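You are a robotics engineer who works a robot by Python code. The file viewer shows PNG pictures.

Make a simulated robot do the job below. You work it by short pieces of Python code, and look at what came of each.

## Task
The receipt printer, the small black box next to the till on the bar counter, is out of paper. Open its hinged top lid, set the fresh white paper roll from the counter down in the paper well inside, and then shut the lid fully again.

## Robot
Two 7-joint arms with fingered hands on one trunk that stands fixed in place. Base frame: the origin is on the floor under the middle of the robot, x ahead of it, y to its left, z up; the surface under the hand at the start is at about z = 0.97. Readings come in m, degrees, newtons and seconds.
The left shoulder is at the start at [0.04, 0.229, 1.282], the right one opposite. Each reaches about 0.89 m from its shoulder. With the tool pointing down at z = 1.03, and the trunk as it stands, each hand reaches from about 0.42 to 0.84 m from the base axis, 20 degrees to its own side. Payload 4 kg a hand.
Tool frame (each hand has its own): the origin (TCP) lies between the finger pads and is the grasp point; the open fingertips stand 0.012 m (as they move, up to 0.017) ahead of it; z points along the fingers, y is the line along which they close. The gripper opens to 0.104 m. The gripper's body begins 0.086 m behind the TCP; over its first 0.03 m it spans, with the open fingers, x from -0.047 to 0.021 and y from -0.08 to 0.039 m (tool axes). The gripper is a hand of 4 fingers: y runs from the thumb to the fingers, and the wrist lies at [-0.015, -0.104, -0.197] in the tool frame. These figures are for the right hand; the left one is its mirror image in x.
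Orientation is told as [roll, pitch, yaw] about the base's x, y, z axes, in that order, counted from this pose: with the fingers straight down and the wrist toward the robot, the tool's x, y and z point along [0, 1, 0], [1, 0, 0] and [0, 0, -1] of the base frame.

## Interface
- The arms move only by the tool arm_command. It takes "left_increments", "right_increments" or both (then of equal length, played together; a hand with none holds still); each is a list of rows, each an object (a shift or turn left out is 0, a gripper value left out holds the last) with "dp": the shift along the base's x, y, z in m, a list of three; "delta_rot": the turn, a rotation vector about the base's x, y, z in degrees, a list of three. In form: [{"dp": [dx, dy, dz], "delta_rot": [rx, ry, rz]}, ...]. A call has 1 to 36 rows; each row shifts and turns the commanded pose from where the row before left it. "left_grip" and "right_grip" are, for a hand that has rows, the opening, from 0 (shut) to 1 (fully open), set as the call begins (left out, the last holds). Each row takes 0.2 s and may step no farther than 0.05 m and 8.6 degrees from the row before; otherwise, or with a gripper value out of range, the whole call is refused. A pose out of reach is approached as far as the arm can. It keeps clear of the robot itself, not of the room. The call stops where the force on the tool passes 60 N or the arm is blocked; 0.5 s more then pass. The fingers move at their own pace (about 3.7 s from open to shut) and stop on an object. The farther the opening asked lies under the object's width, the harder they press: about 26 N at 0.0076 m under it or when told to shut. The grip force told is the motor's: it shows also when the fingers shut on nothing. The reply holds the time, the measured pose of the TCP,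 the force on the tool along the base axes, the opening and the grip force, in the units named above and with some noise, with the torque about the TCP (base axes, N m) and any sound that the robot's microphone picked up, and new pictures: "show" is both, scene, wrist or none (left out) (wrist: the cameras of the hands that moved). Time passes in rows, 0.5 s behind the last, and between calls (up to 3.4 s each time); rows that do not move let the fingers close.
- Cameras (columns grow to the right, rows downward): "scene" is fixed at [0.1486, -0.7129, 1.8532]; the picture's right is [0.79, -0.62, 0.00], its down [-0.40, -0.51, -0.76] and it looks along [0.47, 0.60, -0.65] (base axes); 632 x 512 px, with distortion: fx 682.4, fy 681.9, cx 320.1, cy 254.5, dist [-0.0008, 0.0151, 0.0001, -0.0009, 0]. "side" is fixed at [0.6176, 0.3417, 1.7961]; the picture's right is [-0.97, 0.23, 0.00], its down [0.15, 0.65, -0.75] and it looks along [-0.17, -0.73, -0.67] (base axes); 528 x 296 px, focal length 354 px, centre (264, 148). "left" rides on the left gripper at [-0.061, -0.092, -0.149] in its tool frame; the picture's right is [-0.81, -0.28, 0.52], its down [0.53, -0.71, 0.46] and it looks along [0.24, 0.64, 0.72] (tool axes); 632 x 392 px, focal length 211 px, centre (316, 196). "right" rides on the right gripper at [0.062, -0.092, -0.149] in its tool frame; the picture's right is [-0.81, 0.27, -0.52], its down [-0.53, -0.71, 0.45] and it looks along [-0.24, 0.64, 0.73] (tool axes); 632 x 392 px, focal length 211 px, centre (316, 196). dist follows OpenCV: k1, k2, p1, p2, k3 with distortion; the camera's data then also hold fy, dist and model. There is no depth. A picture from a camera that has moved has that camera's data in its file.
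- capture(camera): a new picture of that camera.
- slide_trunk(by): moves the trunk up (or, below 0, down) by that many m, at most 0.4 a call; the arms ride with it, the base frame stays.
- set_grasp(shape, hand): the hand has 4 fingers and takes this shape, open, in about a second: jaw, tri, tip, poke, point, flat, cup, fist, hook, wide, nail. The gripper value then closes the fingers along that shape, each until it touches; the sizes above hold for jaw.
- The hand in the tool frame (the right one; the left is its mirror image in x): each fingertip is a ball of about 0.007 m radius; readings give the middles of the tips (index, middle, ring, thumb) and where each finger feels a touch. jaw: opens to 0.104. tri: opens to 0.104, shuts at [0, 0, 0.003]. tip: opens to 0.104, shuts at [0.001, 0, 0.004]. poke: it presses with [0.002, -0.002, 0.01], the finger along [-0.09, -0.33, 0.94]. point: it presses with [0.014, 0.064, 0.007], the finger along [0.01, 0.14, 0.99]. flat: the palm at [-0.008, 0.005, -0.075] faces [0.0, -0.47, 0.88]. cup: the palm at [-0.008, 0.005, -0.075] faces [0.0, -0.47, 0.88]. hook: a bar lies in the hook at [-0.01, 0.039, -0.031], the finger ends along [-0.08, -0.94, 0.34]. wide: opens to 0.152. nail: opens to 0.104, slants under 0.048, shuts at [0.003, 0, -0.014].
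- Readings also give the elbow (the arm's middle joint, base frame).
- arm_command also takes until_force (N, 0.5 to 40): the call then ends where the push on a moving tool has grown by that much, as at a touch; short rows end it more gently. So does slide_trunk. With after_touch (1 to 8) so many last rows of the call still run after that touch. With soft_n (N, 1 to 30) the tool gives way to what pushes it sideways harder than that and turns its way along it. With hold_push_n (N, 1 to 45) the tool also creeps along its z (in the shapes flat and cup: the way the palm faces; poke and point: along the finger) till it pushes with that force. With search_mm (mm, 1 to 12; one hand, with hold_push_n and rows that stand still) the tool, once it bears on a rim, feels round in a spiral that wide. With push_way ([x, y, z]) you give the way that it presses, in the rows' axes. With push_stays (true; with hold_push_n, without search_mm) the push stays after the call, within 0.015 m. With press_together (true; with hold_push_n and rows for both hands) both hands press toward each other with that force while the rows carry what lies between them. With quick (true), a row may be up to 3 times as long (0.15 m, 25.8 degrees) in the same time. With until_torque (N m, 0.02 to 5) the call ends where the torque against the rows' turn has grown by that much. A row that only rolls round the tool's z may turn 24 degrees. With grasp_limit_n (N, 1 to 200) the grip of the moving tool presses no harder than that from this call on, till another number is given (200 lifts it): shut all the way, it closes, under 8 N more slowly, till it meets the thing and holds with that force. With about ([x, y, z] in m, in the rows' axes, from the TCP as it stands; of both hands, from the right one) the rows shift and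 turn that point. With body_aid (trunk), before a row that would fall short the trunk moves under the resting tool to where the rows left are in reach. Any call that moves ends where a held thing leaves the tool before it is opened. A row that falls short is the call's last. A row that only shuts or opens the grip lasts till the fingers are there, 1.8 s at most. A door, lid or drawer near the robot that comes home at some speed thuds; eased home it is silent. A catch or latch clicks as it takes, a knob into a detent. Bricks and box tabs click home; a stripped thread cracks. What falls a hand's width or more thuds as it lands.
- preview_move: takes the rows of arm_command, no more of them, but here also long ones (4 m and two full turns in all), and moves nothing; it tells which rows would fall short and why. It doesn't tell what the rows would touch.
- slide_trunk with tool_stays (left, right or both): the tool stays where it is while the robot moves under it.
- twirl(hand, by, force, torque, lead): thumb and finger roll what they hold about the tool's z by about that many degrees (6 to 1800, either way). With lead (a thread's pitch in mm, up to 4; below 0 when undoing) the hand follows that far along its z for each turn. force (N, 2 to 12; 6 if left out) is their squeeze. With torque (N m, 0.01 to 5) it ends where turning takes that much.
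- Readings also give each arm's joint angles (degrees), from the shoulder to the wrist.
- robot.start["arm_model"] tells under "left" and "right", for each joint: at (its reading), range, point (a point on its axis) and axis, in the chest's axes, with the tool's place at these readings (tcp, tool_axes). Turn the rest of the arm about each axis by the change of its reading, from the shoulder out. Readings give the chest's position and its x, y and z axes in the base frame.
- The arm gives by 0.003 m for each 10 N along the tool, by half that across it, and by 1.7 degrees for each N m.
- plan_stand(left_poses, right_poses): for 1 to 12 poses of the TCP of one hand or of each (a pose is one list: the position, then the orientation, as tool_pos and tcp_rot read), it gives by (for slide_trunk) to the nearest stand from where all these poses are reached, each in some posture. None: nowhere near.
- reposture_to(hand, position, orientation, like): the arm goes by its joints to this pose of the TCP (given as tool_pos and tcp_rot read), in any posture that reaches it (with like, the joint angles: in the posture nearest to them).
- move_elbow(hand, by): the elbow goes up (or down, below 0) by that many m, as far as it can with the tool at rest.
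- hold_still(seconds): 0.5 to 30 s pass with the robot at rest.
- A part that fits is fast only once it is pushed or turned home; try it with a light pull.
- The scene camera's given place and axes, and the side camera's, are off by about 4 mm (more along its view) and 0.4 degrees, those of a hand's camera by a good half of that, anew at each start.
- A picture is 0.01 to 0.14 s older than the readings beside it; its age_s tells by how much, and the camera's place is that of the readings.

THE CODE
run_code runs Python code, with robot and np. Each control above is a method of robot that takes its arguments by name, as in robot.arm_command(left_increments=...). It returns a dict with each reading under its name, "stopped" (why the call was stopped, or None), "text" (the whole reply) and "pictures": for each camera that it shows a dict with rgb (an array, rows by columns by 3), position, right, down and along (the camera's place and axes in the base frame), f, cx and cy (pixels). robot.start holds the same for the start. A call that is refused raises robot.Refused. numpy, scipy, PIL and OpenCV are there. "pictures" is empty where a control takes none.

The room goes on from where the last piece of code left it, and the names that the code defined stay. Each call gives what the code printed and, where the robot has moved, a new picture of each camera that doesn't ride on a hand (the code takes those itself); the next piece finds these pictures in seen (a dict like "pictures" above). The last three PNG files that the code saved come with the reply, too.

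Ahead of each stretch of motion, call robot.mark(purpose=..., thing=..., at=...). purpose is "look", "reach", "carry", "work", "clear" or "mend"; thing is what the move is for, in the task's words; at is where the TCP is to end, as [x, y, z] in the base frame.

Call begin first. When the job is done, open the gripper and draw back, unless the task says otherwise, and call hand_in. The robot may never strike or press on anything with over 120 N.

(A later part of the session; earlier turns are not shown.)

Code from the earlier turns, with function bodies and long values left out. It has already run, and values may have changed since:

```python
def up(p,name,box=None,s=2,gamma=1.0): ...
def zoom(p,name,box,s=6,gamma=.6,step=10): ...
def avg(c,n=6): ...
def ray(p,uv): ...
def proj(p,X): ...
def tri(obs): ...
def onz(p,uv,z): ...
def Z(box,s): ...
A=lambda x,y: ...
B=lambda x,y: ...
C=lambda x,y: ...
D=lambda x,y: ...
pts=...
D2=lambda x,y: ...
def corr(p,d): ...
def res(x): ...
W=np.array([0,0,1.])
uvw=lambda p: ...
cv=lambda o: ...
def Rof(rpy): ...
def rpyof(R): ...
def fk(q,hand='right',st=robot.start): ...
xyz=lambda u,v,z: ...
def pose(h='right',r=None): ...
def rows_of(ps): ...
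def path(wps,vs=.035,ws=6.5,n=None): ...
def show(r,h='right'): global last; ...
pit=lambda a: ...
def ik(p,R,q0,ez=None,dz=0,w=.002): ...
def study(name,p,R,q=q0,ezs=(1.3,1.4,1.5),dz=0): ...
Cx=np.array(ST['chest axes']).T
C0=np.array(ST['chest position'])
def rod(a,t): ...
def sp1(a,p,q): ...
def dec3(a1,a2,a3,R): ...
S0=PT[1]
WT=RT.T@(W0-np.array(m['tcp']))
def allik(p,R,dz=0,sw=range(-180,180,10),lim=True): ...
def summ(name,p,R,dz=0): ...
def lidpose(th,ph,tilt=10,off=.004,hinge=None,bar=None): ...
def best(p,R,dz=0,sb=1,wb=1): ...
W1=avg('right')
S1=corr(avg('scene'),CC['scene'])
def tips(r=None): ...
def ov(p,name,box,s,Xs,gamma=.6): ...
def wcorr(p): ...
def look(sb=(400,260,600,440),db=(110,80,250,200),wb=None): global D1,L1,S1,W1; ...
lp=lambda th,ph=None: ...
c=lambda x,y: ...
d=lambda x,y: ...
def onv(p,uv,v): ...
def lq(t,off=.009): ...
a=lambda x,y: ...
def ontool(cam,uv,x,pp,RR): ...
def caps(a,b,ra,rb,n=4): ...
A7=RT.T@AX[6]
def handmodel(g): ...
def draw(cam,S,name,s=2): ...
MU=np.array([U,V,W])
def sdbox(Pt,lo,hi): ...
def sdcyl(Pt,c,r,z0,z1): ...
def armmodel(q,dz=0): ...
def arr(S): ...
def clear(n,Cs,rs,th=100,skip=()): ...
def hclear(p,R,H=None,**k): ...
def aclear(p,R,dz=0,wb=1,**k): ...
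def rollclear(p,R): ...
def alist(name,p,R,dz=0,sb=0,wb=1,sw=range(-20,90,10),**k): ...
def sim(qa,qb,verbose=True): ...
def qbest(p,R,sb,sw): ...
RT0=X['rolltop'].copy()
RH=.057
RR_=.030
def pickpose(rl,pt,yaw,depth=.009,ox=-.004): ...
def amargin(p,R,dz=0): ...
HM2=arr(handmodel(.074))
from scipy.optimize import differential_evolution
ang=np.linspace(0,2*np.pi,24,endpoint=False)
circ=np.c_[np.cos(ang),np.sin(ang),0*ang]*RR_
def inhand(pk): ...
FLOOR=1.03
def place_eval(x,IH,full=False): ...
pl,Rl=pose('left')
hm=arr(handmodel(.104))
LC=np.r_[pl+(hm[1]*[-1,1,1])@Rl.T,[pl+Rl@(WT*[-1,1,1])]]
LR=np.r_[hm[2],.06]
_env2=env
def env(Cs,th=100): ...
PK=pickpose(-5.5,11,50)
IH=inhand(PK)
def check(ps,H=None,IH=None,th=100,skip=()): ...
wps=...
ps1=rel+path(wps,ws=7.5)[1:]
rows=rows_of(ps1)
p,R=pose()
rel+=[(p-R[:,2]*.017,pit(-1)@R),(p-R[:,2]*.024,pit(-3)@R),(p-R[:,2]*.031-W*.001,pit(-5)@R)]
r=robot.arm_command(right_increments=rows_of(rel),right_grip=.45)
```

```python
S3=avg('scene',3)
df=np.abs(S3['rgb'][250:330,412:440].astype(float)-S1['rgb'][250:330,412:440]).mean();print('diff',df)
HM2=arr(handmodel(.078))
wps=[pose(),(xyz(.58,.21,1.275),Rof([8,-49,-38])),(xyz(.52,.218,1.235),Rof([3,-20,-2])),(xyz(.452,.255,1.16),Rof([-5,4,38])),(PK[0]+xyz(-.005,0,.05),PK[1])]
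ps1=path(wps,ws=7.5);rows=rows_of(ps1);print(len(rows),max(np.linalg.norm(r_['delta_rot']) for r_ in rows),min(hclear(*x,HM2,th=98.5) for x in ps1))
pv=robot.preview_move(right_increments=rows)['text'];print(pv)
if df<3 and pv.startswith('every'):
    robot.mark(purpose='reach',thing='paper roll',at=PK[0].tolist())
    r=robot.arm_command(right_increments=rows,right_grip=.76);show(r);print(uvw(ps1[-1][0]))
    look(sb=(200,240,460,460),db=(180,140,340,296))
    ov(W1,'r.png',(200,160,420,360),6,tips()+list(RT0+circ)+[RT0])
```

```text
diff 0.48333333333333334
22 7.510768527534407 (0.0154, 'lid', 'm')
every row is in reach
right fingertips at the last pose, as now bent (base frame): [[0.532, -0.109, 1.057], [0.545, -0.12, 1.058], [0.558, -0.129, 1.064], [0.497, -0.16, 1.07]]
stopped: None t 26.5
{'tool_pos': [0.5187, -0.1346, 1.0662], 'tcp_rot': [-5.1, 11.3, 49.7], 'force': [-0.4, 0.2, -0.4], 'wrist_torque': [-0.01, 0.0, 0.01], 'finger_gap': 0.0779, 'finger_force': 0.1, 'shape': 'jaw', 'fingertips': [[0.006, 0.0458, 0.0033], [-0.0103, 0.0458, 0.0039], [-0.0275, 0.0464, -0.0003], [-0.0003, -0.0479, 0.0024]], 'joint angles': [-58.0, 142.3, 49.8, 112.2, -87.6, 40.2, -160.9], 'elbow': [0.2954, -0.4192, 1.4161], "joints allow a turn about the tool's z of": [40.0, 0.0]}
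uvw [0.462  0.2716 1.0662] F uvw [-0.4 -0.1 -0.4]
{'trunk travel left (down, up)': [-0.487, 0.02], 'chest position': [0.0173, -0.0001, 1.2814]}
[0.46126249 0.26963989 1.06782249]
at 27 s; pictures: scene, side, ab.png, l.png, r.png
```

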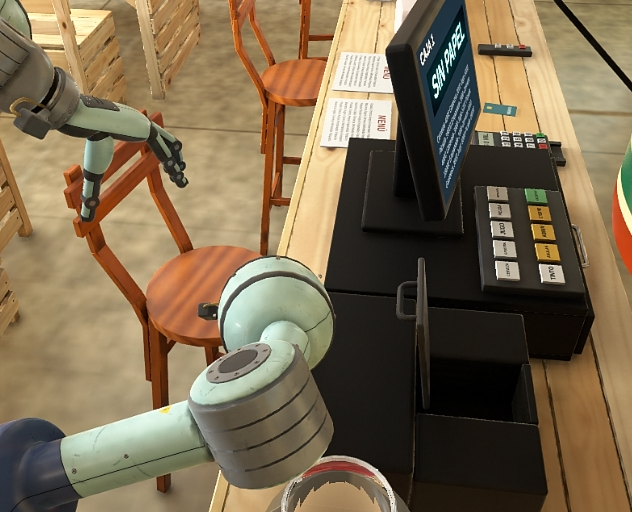

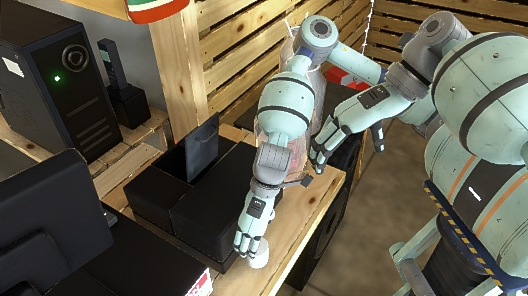

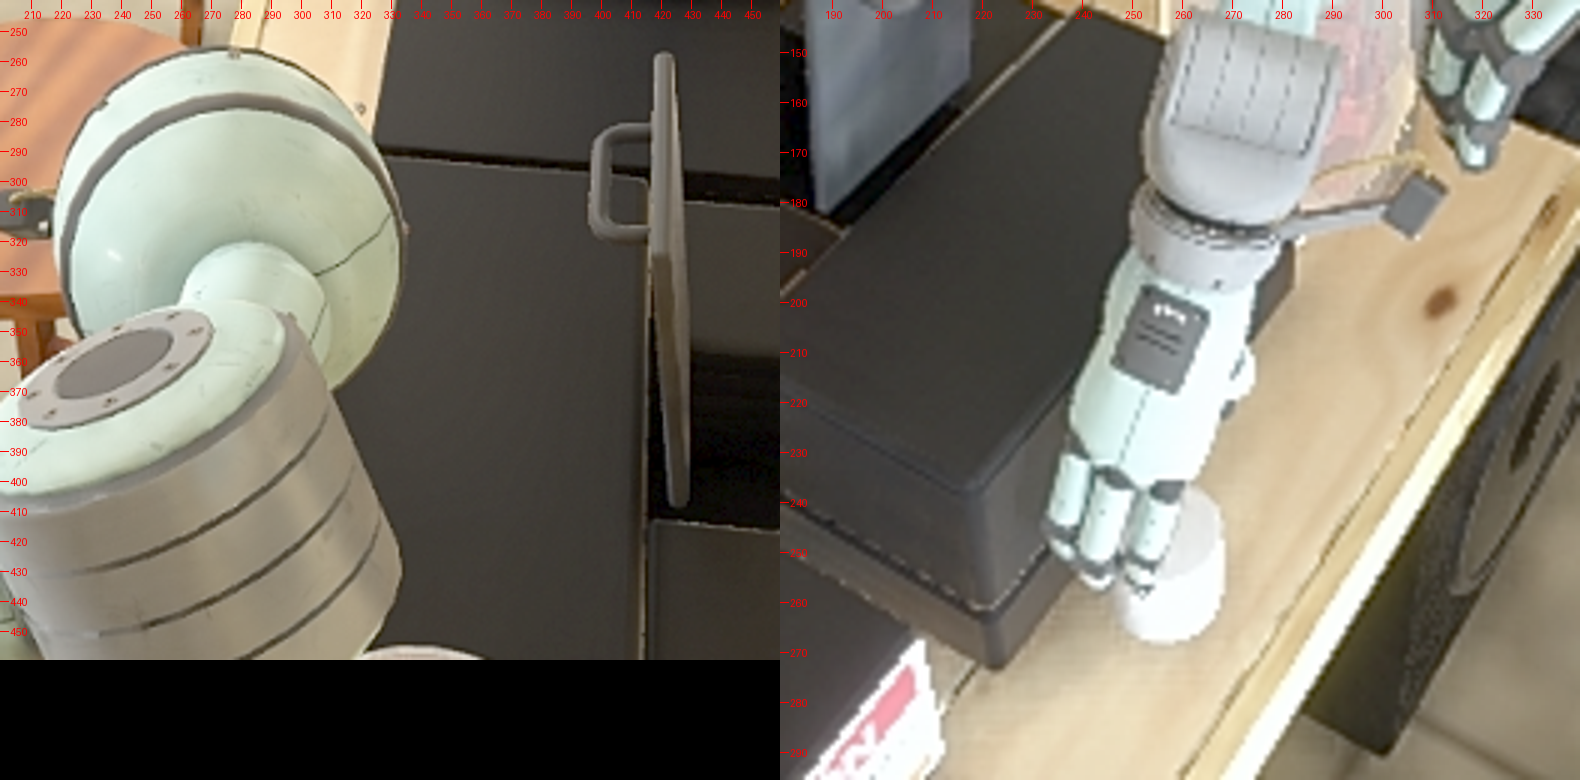

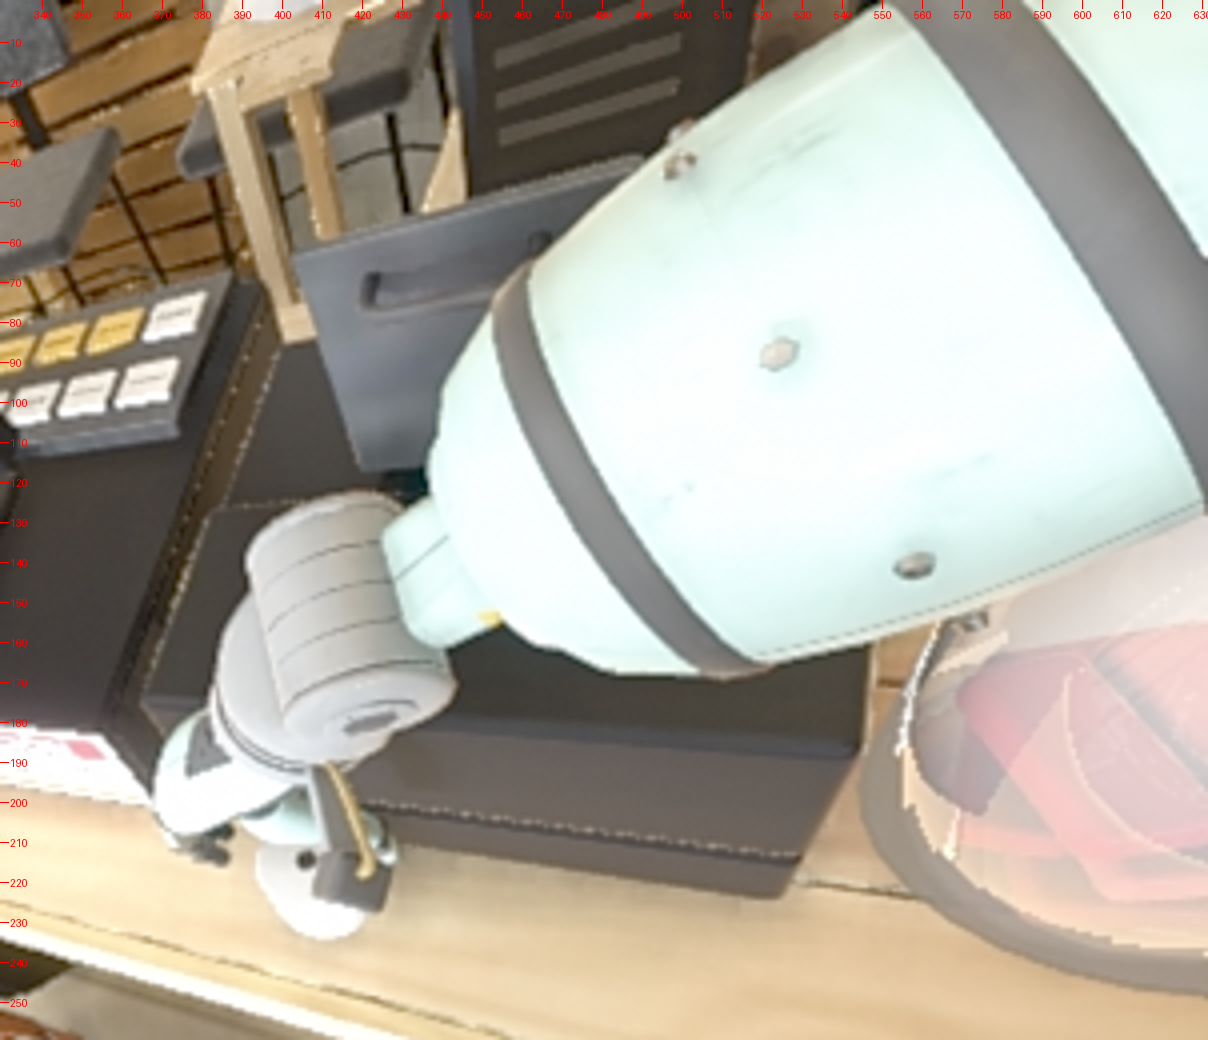

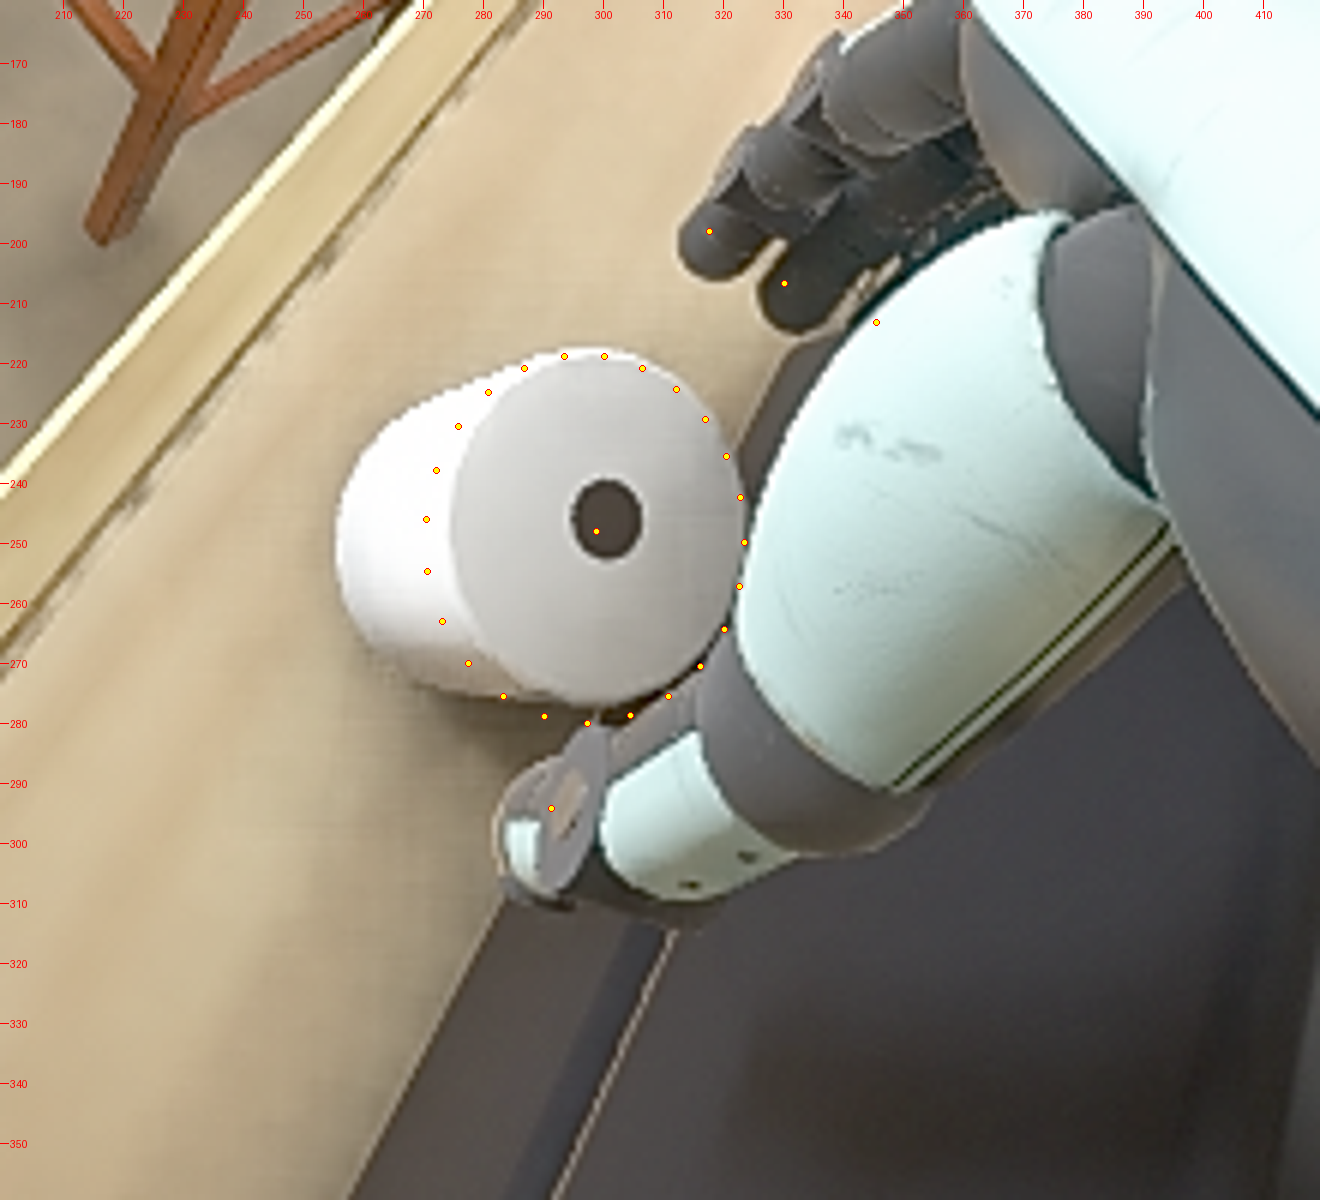

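```python
w_=lambda x,y:(W1,np.array(Z((200,160),6)(x,y))-[1,1])
y_,e=tri([cv(o_) for o_ in pts['rolltop']]+[w_(606,518)]*4);print(uvw(y_),e)
RT0=y_.copy();RT0[2]=min(RT0[2],1.031)
print([np.linalg.norm(onz(*w_(*q),RT0[2])-RT0).round(4) for q in [(450,520),(600,353),(744,520),(590,706)]])
PK=pickpose(-5.5,11,50,depth=.010);print(uvw(PK[0]),hclear(*PK,HM2))
ps=path([pose(),PK],n=5)
r=robot.arm_command(right_increments=rows_of(ps),until_force=4);show(r)
if r['stopped'] is None:
    r=robot.arm_command(right_increments=[{},{}],right_grip=0,grasp_limit_n=9);show(r)
look(sb=(200,240,460,460),db=(180,140,340,296))
ov(W1,'r.png',(200,160,420,360),6,tips()+list(RT0+circ*.95)+[RT0])
```

```text
[0.46986971 0.27109306 1.03102845] [[-0.4, -0.9], [-0.1, 0.7], [-0.8, 0.0], [-0.3, -0.6], [-0.3, 1.5], [-0.3, 1.5], [-0.3, 1.5], [-0.3, 1.5]]
[np.float64(0.0274), np.float64(0.0297), np.float64(0.0285), np.float64(0.0283)]
[0.46551753 0.27130616 1.01687139] (0.0101, 'block', 'palm')
stopped: None t 29.1
{'tool_pos': [0.5212, -0.1372, 1.0181], 'tcp_rot': [-5.5, 10.7, 50.2], 'force': [0.5, 0.1, -0.2], 'wrist_torque': [0.02, -0.02, -0.02], 'finger_gap': 0.0779, 'finger_force': 0.1, 'shape': 'jaw', 'fingertips': [[0.006, 0.0458, 0.0033], [-0.0103, 0.0458, 0.0039], [-0.0275, 0.0464, -0.0003], [-0.0003, -0.0479, 0.0024]], 'joint angles': [-62.6, 143.7, 46.5, 111.3, -95.6, 34.8, -156.5], 'elbow': [0.3068, -0.4185, 1.3969], "joints allow a turn about the tool's z of": [30.0, 0.0]}
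uvw [0.4656 0.2715 1.0181] F uvw [ 0.3  0.4 -0.2]
{'trunk travel left (down, up)': [-0.487, 0.02], 'chest position': [0.0171, -0.0001, 1.2814]}
stopped: None t 30.9
{'tool_pos': [0.5211, -0.1373, 1.0182], 'tcp_rot': [-5.5, 10.7, 50.2], 'force': [-0.1, -0.6, 0.1], 'mean force': [0.06, -0.07, 0.04], 'wrist_torque': [0.03, 0.0, -0.01], 'finger_gap': 0.054, 'finger_force': 8.8, 'shape': 'jaw', 'fingertips': [[0.0064, 0.0357, 0.0045], [-0.0108, 0.0364, 0.004], [-0.0271, 0.0318, -0.0001], [0.0005, -0.0339, 0.0032]], 'touch': [[0.0057, 0.0313, 0.0044], [-0.0104, 0.0311, 0.0043], None, [-0.001, -0.0276, 0.0019]], 'joint angles': [-62.6, 143.6, 46.5, 111.4, -95.7, 34.7, -156.5], 'elbow': [0.3078, -0.4156, 1.3957], "joints allow a turn about the tool's z of": [30.0, 0.0]}
uvw [0.4656 0.2714 1.0182] F uvw [ 0.4 -0.5  0.1]
{'trunk travel left (down, up)': [-0.487, 0.02], 'chest position': [0.0171, -0.0001, 1.2814]}
at 31 s; pictures: scene, side, ab.png, l.png, r.png
```

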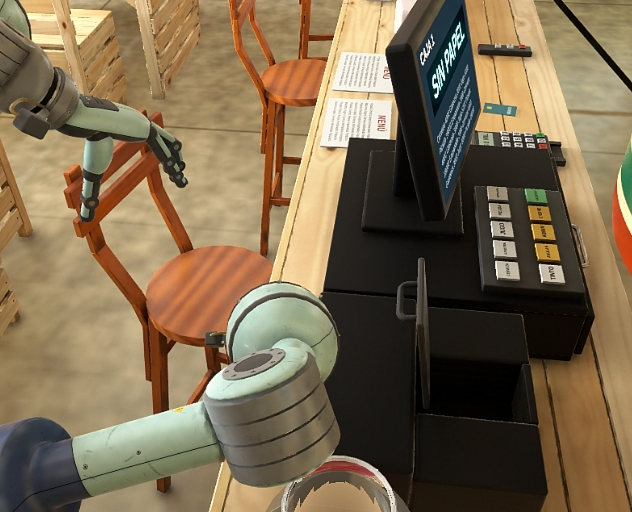

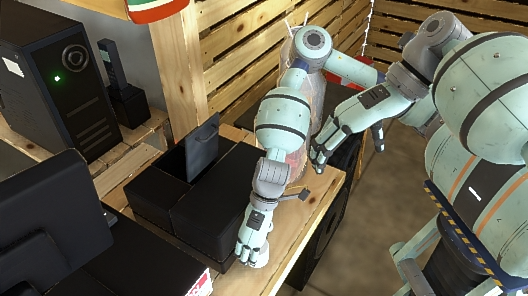

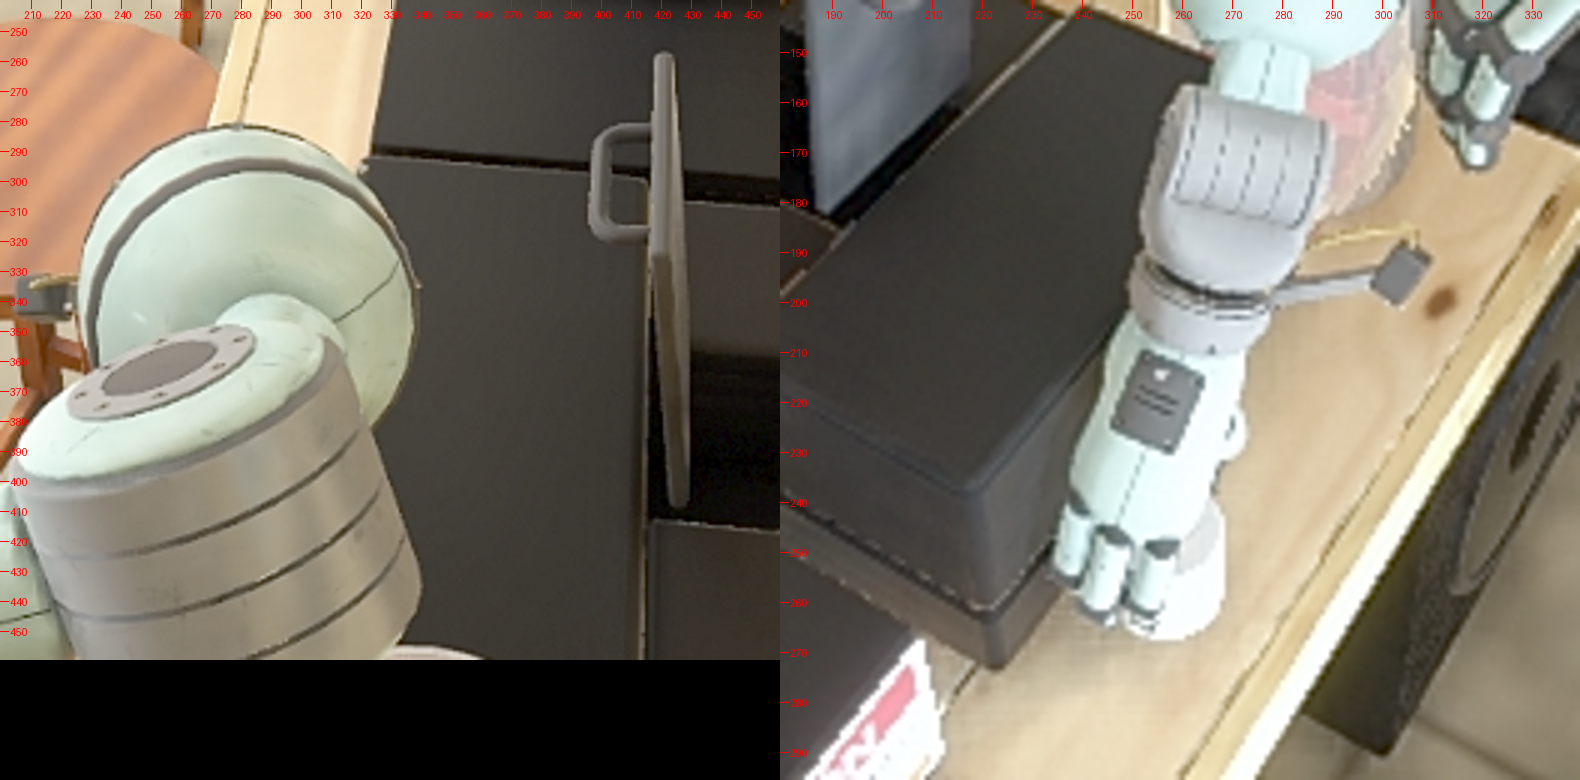

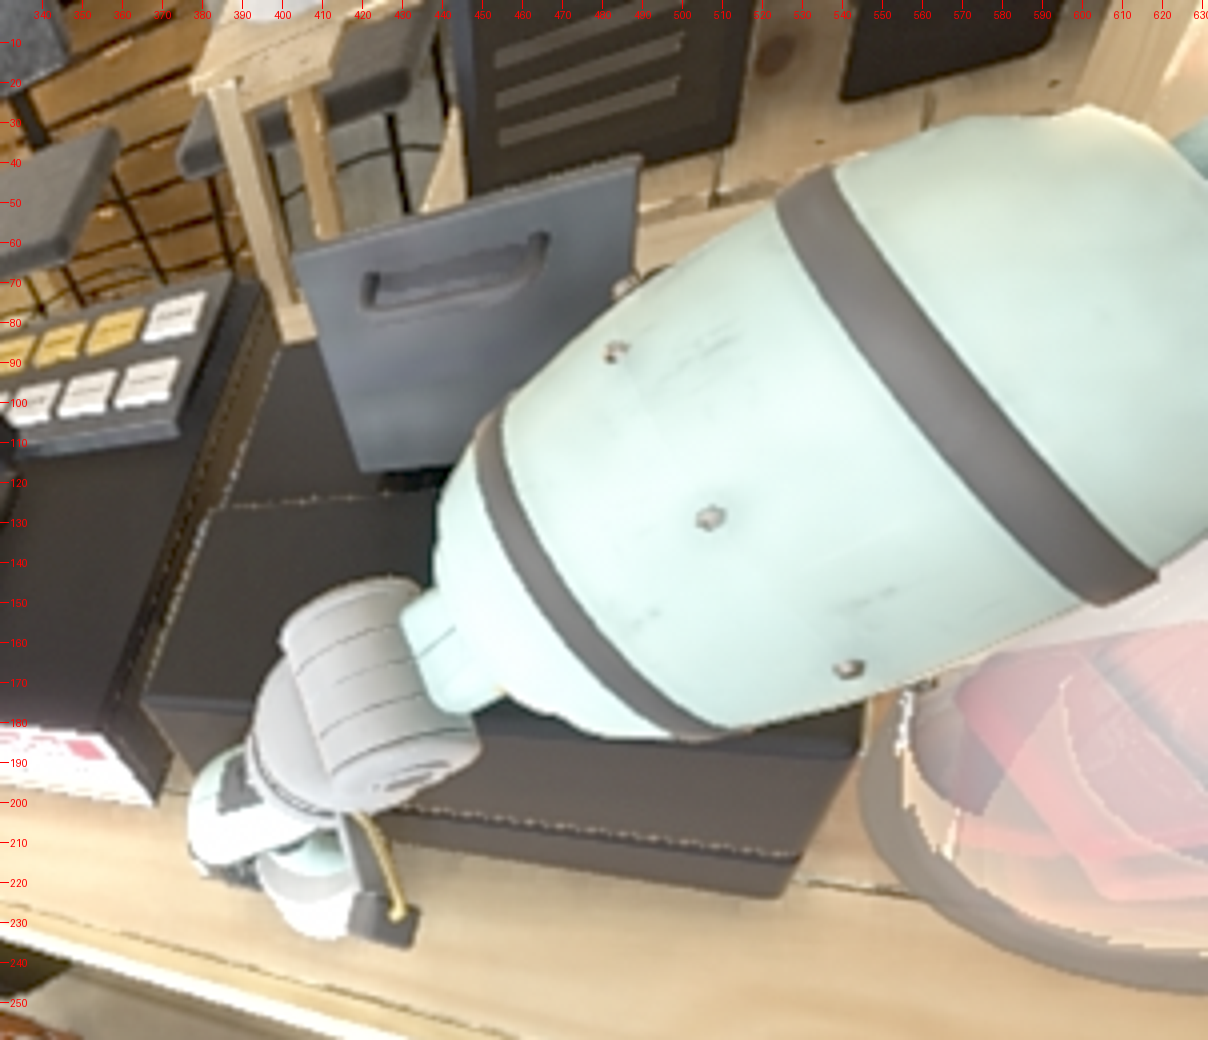

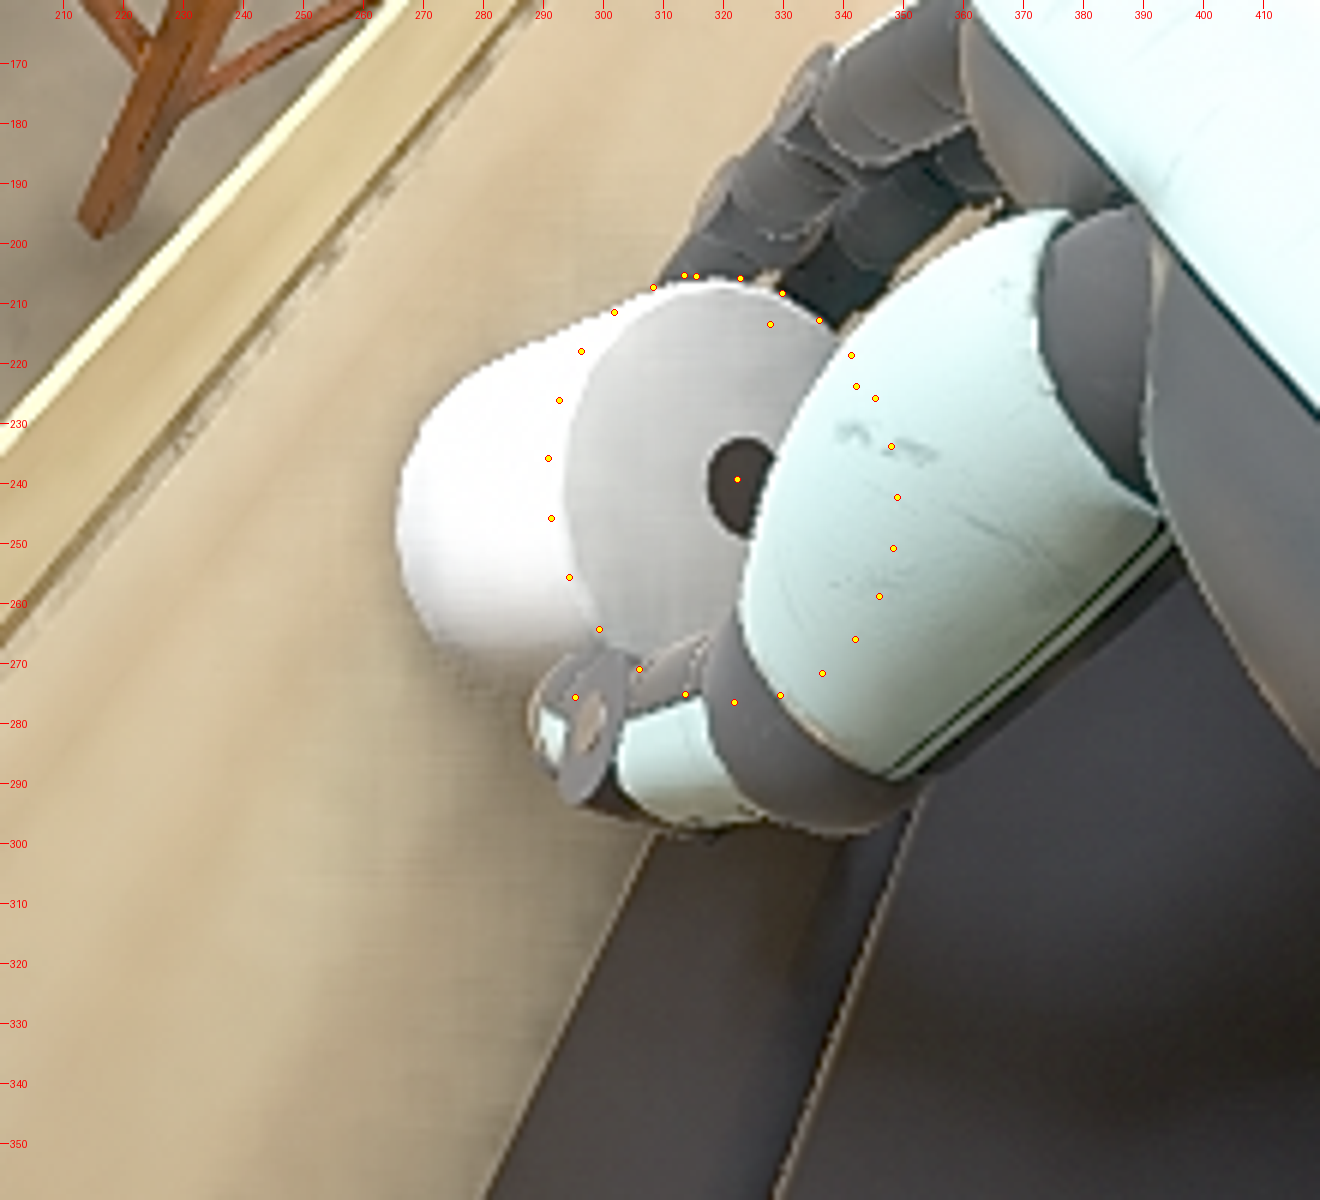

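```python
Wg=W1; PG=pose(); circ=np.c_[np.cos(ang),np.sin(ang),0*ang]*.028; RH=.058
IH=inhand(PG); HM=arr(handmodel(.062)); TH=98.5
def allclear(p,R):
    h=hclear(p,R,th=TH);rc=clear(['roll']*48,p+IH[0]@R.T,np.zeros(48),TH)
    w=p+R@WT;e=np.array([.315,-.43,1.39]);d5=(w-e)/np.linalg.norm(w-e);a6=np.cross(d5,R@A7);a6/=np.linalg.norm(a6)
    a_=clear(['wr','wr','bulge'],np.array([w+a6*.025,w-a6*.025,w-d5*.125]),np.array([.037,.037,.062]),TH)
    return h,rc,a_
def pe(x):
    R=Rof(x[:3]);z=FLOOR-(IH[0]@R.T)[:,2].min();p=xyz(x[3],x[4],z)
    return p,R,np.degrees(np.arccos((R@IH[1])[2])),np.linalg.norm(p+R@WT-(C0+Cx@S0))
for T in (15,18,21,24):
    def f(x):
        p,R,t,re=pe(x);c_=allclear(p,R);return -min(c_[0][0],c_[1][0],c_[2][0]-.004)+max(0,t-T)*.002+max(0,re-.598)
    s=differential_evolution(f,[(-5,22),(15,30),(-35,-8),(.705,.74),(.19,.215)],maxiter=30,popsize=8,seed=2,polish=False)
    p,R,t,re=pe(s.x);print(T,s.x.round(3),p[2].round(4),round(t,1),allclear(p,R),amargin(p,R))
```

```text
15 [  0.367  24.649 -26.944   0.727   0.192] 1.0811 15.0 ((0.0028, 'far', 'r'), (0.005, 'Rbody', 'roll'), (0.0068, 'lid', 'wr')) (np.float64(2.7), [-63.0, 144.0, 38.0, 62.0, -61.0, 62.0, -139.0])
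18 [  3.702  26.588 -28.022   0.722   0.196] 1.082 18.1 ((0.0076, 'far', 'r'), (0.0082, 'Rbody', 'roll'), (0.0113, 'lid', 'wr')) (np.float64(2.7), [-63.0, 144.0, 36.0, 62.0, -56.0, 61.0, -139.0])
21 [  8.229  26.777 -28.513   0.719   0.198] 1.0829 20.6 ((0.0091, 'far', 'r'), (0.0096, 'Rbody', 'roll'), (0.0131, 'lid', 'wr')) (np.float64(4.3), [-61.0, 143.0, 35.0, 64.0, -53.0, 58.0, -138.0])
24 [ 10.889  27.81  -32.916   0.719   0.211] 1.0834 23.0 ((0.0096, 'lid', 't'), (0.012, 'Lbody', 'roll'), (0.0144, 'lid', 'wr')) (np.float64(3.7), [-62.0, 143.0, 35.0, 62.0, -51.0, 57.0, -133.0])
at 31 s; pictures: none, as the robot has not moved
```

```python
Rpl=Rof([8,26,-26])
for z in (1.083,1.09,1.10,1.11,1.12,1.135,1.15,1.17,1.19,1.21):
    cand=[(min(allclear(xyz(u,v,z),Rpl)),round(float(u),3),round(float(v),3)) for u in np.arange(.712,.76,.002) for v in (.198,.201,.204)]
    b=max(cand);print(z,b,amargin(xyz(b[1],b[2],z),Rpl))
p0,R0_=pose()
wps=[(p0,R0_),(p0+xyz(-.008,-.003,.06),R0_),(xyz(.455,.24,1.17),Rof([-4,8,38])),(xyz(.49,.17,1.245),Rof([-1,6,18])),(xyz(.565,.105,1.275),Rof([2,6,-4])),(xyz(.65,.088,1.27),Rof([4,8,-18])),(xyz(.725,.12,1.24),Rof([6,16,-24])),(xyz(.742,.185,1.205),Rof([8,23,-26])),(xyz(.74,.201,1.185),Rof([8,25,-26]))]
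ps2=path(wps,vs=.03,ws=6);print(len(ps2));check(ps2,HM,IH,TH,skip=())
print(robot.preview_move(right_increments=rows_of(ps2[::2]+[ps2[-1],(xyz(.732,.201,1.13),Rpl),(xyz(.72,.2,1.075),Rpl)]))['text'])
```

```text
1.083 ((0.0084, 'far', 'r'), 0.72, 0.204) (np.float64(3.6), [-62.0, 143.0, 35.0, 63.0, -53.0, 58.0, -141.0])
1.09 ((0.0068, 'lid', 't'), 0.72, 0.204) (np.float64(4.0), [-62.0, 143.0, 37.0, 63.0, -55.0, 59.0, -140.0])
1.1 ((0.006, 'far', 'r'), 0.724, 0.204) (np.float64(3.9), [-62.0, 143.0, 37.0, 61.0, -54.0, 60.0, -141.0])
1.11 ((0.0045, 'far', 'r'), 0.726, 0.204) (np.float64(4.3), [-62.0, 143.0, 40.0, 60.0, -55.0, 62.0, -141.0])
1.12 ((0.0048, 'far', 'm'), 0.728, 0.204) (np.float64(4.1), [-62.0, 142.0, 42.0, 59.0, -56.0, 64.0, -141.0])
1.135 ((0.0106, 'far', 'r'), 0.732, 0.204) (np.float64(4.0), [-62.0, 142.0, 44.0, 57.0, -57.0, 67.0, -142.0])
1.15 ((0.0161, 'far', 'r'), 0.736, 0.204) (np.float64(3.8), [-62.0, 143.0, 46.0, 54.0, -58.0, 70.0, -143.0])
1.17 ((0.0235, 'Rbody', 'roll'), 0.756, 0.204) (np.float64(1.0), [-65.0, 146.0, 48.0, 43.0, -56.0, 74.0, -149.0])
1.19 ((0.0269, 'bottle', 'wr'), 0.746, 0.204) (np.float64(2.6), [-63.0, 144.0, 54.0, 46.0, -61.0, 78.0, -146.0])
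1.21 ((0.0209, 'lid', 'roll'), 0.736, 0.204) (np.float64(3.9), [-62.0, 143.0, 57.0, 49.0, -65.0, 80.0, -144.0])
31
0 [0.466 0.271 1.018] [-6. 11. 50.] (0.0103, 'block', 'palm') ((0.0701, 'block', 'wr'), [-62.0, 145.0, 45.0, 111.0, -95.0, 33.0, -157.0])(-0.002, 'counter', 'roll')
1 [0.465 0.272 1.022] [-6. 11. 50.] (0.0114, 'block', 'palm') ((0.0733, 'jar', 'bulge'), [-61.0, 145.0, 45.0, 111.0, -94.0, 34.0, -157.0])(0.0021, 'counter', 'roll')
2 [0.464 0.272 1.03 ] [-6. 11. 50.] (0.0138, 'block', 'palm') ((0.0674, 'jar', 'bulge'), [-64.0, 142.0, 50.0, 112.0, -95.0, 38.0, -158.0])(0.0098, 'counter', 'roll')
3 [0.462 0.271 1.041] [-6. 11. 50.] (0.0168, 'block', 'palm') ((0.0737, 'jar', 'bulge'), [-62.0, 142.0, 51.0, 112.0, -93.0, 39.0, -159.0])(0.0177, 'block', 'roll')
4 [0.46  0.271 1.056] [-6. 11. 50.] (0.0209, 'block', 'r') ((0.0821, 'jar', 'bulge'), [-60.0, 142.0, 51.0, 113.0, -91.0, 40.0, -160.0])(0.0196, 'block', 'roll')
5 [0.458 0.269 1.075] [-6. 11. 50.] (0.023, 'block', 'r') ((0.0923, 'jar', 'bulge'), [-58.0, 142.0, 51.0, 113.0, -88.0, 41.0, -161.0])(0.0217, 'block', 'roll')
6 [0.456 0.265 1.097] [-5. 10. 49.] (0.0245, 'block', 'r') ((0.0933, 'left', 'wr'), [-59.0, 139.0, 57.0, 114.0, -88.0, 47.0, -161.0])(0.0239, 'block', 'roll')
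7 [0.454 0.258 1.123] [-5. 10. 46.] (0.023, 'block', 'r') ((0.0849, 'left', 'wr'), [-55.0, 137.0, 57.0, 116.0, -86.0, 48.0, -158.0])(0.0253, 'block', 'roll')
8 [0.454 0.249 1.15 ] [-5.  9. 42.] (0.0235, 'block', 'r') ((0.0842, 'left', 'wr'), [-50.0, 136.0, 56.0, 117.0, -84.0, 50.0, -154.0])(0.0264, 'block', 'roll')
9 [0.455 0.238 1.173] [-4.  8. 37.] (0.036, 'block', 'r') ((0.0882, 'left', 'wr'), [-51.0, 132.0, 62.0, 119.0, -85.0, 56.0, -149.0])(0.0256, 'block', 'roll')
10 [0.459 0.223 1.196] [-3.  7. 33.] (0.0534, 'block', 'r') ((0.0972, 'left', 'wr'), [-46.0, 130.0, 60.0, 120.0, -83.0, 57.0, -146.0])(0.0268, 'block', 'roll')
11 [0.468 0.204 1.217] [-2.  7. 28.] (0.0708, 'block', 'm') ((0.1118, 'left', 'wr'), [-45.0, 126.0, 64.0, 121.0, -83.0, 63.0, -143.0])(0.0391, 'block', 'roll')
12 [0.479 0.183 1.235] [-2.  6. 22.] (0.0858, 'block', 'm') ((0.1275, 'left', 'wr'), [-39.0, 124.0, 59.0, 122.0, -81.0, 65.0, -140.0])(0.0537, 'block', 'roll')
13 [0.493 0.167 1.247] [-1.  6. 17.] (0.0717, 'handle', 'r') ((0.131, 'left', 'wr'), [-40.0, 120.0, 63.0, 121.0, -82.0, 70.0, -138.0])(0.065, 'block', 'roll')
14 [0.51  0.151 1.258] [-0.  6. 11.] (0.0532, 'handle', 'r') ((0.118, 'jar2', 'elbow'), [-42.0, 117.0, 68.0, 120.0, -84.0, 75.0, -135.0])(0.075, 'block', 'roll')
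15 [0.529 0.134 1.267] [1. 6. 6.] (0.0371, 'handle', 'r') ((0.1243, 'jar2', 'elbow'), [-36.0, 116.0, 62.0, 119.0, -83.0, 76.0, -134.0])(0.0749, 'handle', 'roll')
16 [0.548 0.118 1.273] [1. 6. 0.] (0.032, 'handle', 'm') ((0.1298, 'jar2', 'elbow'), [-31.0, 115.0, 56.0, 117.0, -83.0, 77.0, -132.0])(0.0681, 'handle', 'roll')
17 [0.568 0.103 1.275] [ 2.  6. -5.] (0.0227, 'lid', 'm') ((0.1106, 'jar2', 'elbow'), [-35.0, 111.0, 62.0, 115.0, -86.0, 82.0, -130.0])(0.0639, 'lid', 'roll')
18 [0.593 0.092 1.274] [  3.   6. -10.] (0.0205, 'lid', 'm') ((0.1108, 'jar2', 'elbow'), [-33.0, 111.0, 59.0, 112.0, -87.0, 82.0, -130.0])(0.052, 'lid', 'roll')
19 [0.623 0.087 1.272] [  4.   7. -14.] (0.0207, 'lid', 'i') ((0.1295, 'jar2', 'elbow'), [-27.0, 114.0, 48.0, 107.0, -85.0, 78.0, -130.0])(0.037, 'lid', 'roll')
20 [0.65  0.088 1.27 ] [  4.   8. -18.] (0.0324, 'lid', 'i') ((0.1244, 'jar2', 'elbow'), [-32.0, 115.0, 51.0, 102.0, -86.0, 78.0, -130.0])(0.0275, 'lid', 'roll')
21 [0.675 0.094 1.264] [  4.  10. -21.] (0.0451, 'lid', 'i') ((0.1261, 'bottle', 'wr'), [-32.0, 118.0, 46.0, 95.0, -83.0, 75.0, -131.0])(0.0219, 'lid', 'roll')
22 [0.701 0.104 1.253] [  5.  13. -22.] (0.0474, 'lid', 't') ((0.09, 'bottle', 'wr'), [-41.0, 121.0, 52.0, 87.0, -81.0, 76.0, -134.0])(0.0211, 'lid', 'roll')
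23 [0.722 0.118 1.242] [  6.  16. -24.] (0.0397, 'lid', 't') ((0.0571, 'bottle', 'wr'), [-45.0, 126.0, 50.0, 78.0, -76.0, 75.0, -137.0])(0.0251, 'lid', 'roll')
24 [0.735 0.137 1.231] [  7.  18. -25.] (0.0324, 'lid', 't') ((0.0349, 'bottle', 'wr'), [-48.0, 131.0, 49.0, 70.0, -71.0, 73.0, -140.0])(0.0277, 'lid', 'roll')
25 [0.74  0.158 1.222] [  7.  20. -26.] (0.0298, 'lid', 't') ((0.0234, 'bottle', 'wr'), [-54.0, 134.0, 53.0, 64.0, -70.0, 75.0, -140.0])(0.0296, 'lid', 'roll')
26 [0.742 0.175 1.212] [  8.  22. -26.] (0.0306, 'lid', 't') ((0.021, 'bottle', 'wr'), [-55.0, 138.0, 50.0, 59.0, -64.0, 74.0, -142.0])(0.0289, 'lid', 'roll')
27 [0.742 0.187 1.203] [  8.  23. -26.] (0.0299, 'lid', 't') ((0.0229, 'bottle', 'wr'), [-58.0, 140.0, 51.0, 56.0, -64.0, 75.0, -142.0])(0.0273, 'lid', 'roll')
28 [0.741 0.194 1.195] [  8.  24. -26.] (0.0284, 'lid', 't') ((0.0276, 'bottle', 'wr'), [-60.0, 141.0, 53.0, 54.0, -63.0, 75.0, -143.0])(0.025, 'lid', 'roll')
29 [0.741 0.199 1.188] [  8.  25. -26.] (0.0268, 'lid', 't') ((0.0322, 'bottle', 'wr'), [-61.0, 141.0, 53.0, 53.0, -63.0, 75.0, -143.0])(0.0229, 'lid', 'roll')
30 [0.74  0.201 1.185] [  8.  25. -26.] (0.0258, 'lid', 't') ((0.0351, 'bottle', 'wr'), [-60.0, 143.0, 48.0, 52.0, -59.0, 73.0, -144.0])(0.0217, 'lid', 'roll')
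every row is in reach
right fingertips at the last pose, as now bent (base frame): [[0.679, -0.376, 1.056], [0.671, -0.391, 1.054], [0.661, -0.404, 1.058], [0.62, -0.354, 1.087]]
at 31 s; pictures: scene, side
```

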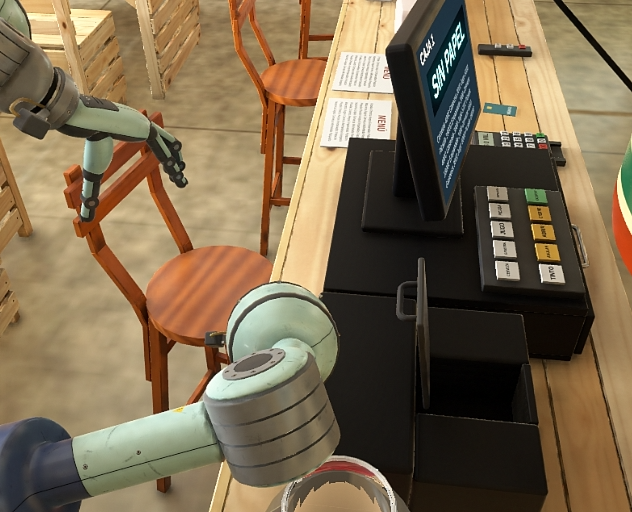

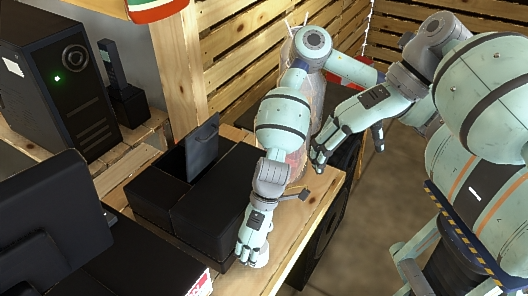

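```python
wps=[(p0,R0_),(p0+xyz(-.008,-.003,.06),R0_),(xyz(.455,.24,1.17),Rof([-4,8,38])),(xyz(.487,.165,1.24),Rof([-1,6,18])),(xyz(.56,.095,1.265),Rof([2,6,-4])),(xyz(.65,.078,1.255),Rof([4,8,-18])),(xyz(.727,.115,1.222),Rof([6,15,-24])),(xyz(.742,.183,1.198),Rof([8,22,-26])),(xyz(.74,.203,1.18),Rof([8,25,-26]))]
ps2=path(wps,vs=.028,ws=6)
print(len(ps2),min(hclear(*x,th=TH) for x in ps2[4:]),min(aclear(*x,th=TH)[0] for x in ps2),min(allclear(*x)[1] for x in ps2[4:]))
rows=rows_of(ps2);pv=robot.preview_move(right_increments=rows)['text'];print(pv)
if pv.startswith('every'):
    robot.mark(purpose='carry',thing='paper roll into the paper well',at=xyz(.72,.203,1.083).tolist())
    r=robot.arm_command(right_increments=rows);show(r);print(uvw(ps2[-1][0]))
    look(sb=(380,280,580,480),db=(120,40,280,200))
    p,R=pose();ov(W1,'r.png',(150,150,450,392),4,tips()+list(p+IH[0]@R.T)+[xyz(u,v,z) for u in(.68,.808) for v in(.155,.256) for z in(1.03,1.12)],gamma=.45)
```

```text
33 (0.0196, 'block', 'palm') (0.0279, 'bottle', 'wr') (0.0191, 'block', 'roll')
every row is in reach
right fingertips at the last pose, as now bent (base frame): [[0.696, -0.388, 1.162], [0.688, -0.403, 1.16], [0.678, -0.416, 1.163], [0.637, -0.366, 1.192]]
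stopped: None t 37.7
{'tool_pos': [0.6648, -0.3812, 1.1796], 'tcp_rot': [7.4, 25.3, -25.9], 'force': [-0.4, 0.3, -1.2], 'wrist_torque': [0.05, 0.03, 0.01], 'finger_gap': 0.054, 'finger_force': 9.2, 'shape': 'jaw', 'fingertips': [[0.0064, 0.0357, 0.0045], [-0.0108, 0.0364, 0.004], [-0.0268, 0.0301, 0.0003], [0.0005, -0.0339, 0.0032]], 'touch': [[0.0037, 0.0312, 0.005], [-0.0092, 0.0305, 0.0045], None, [-0.0007, -0.0282, 0.0021]], 'joint angles': [-59.8, 143.1, 46.6, 52.8, -58.1, 72.7, -144.2], 'elbow': [0.3027, -0.421, 1.4084], "joints allow a turn about the tool's z of": [0.0, -20.0]}
uvw [0.7396 0.2005 1.1796] F uvw [-0.5 -0.1 -1.2]
{'trunk travel left (down, up)': [-0.487, 0.02], 'chest position': [0.0175, -0.0001, 1.2815]}
[0.74  0.203 1.18 ]
at 38 s; pictures: scene, side, ab.png, l.png, r.png
```

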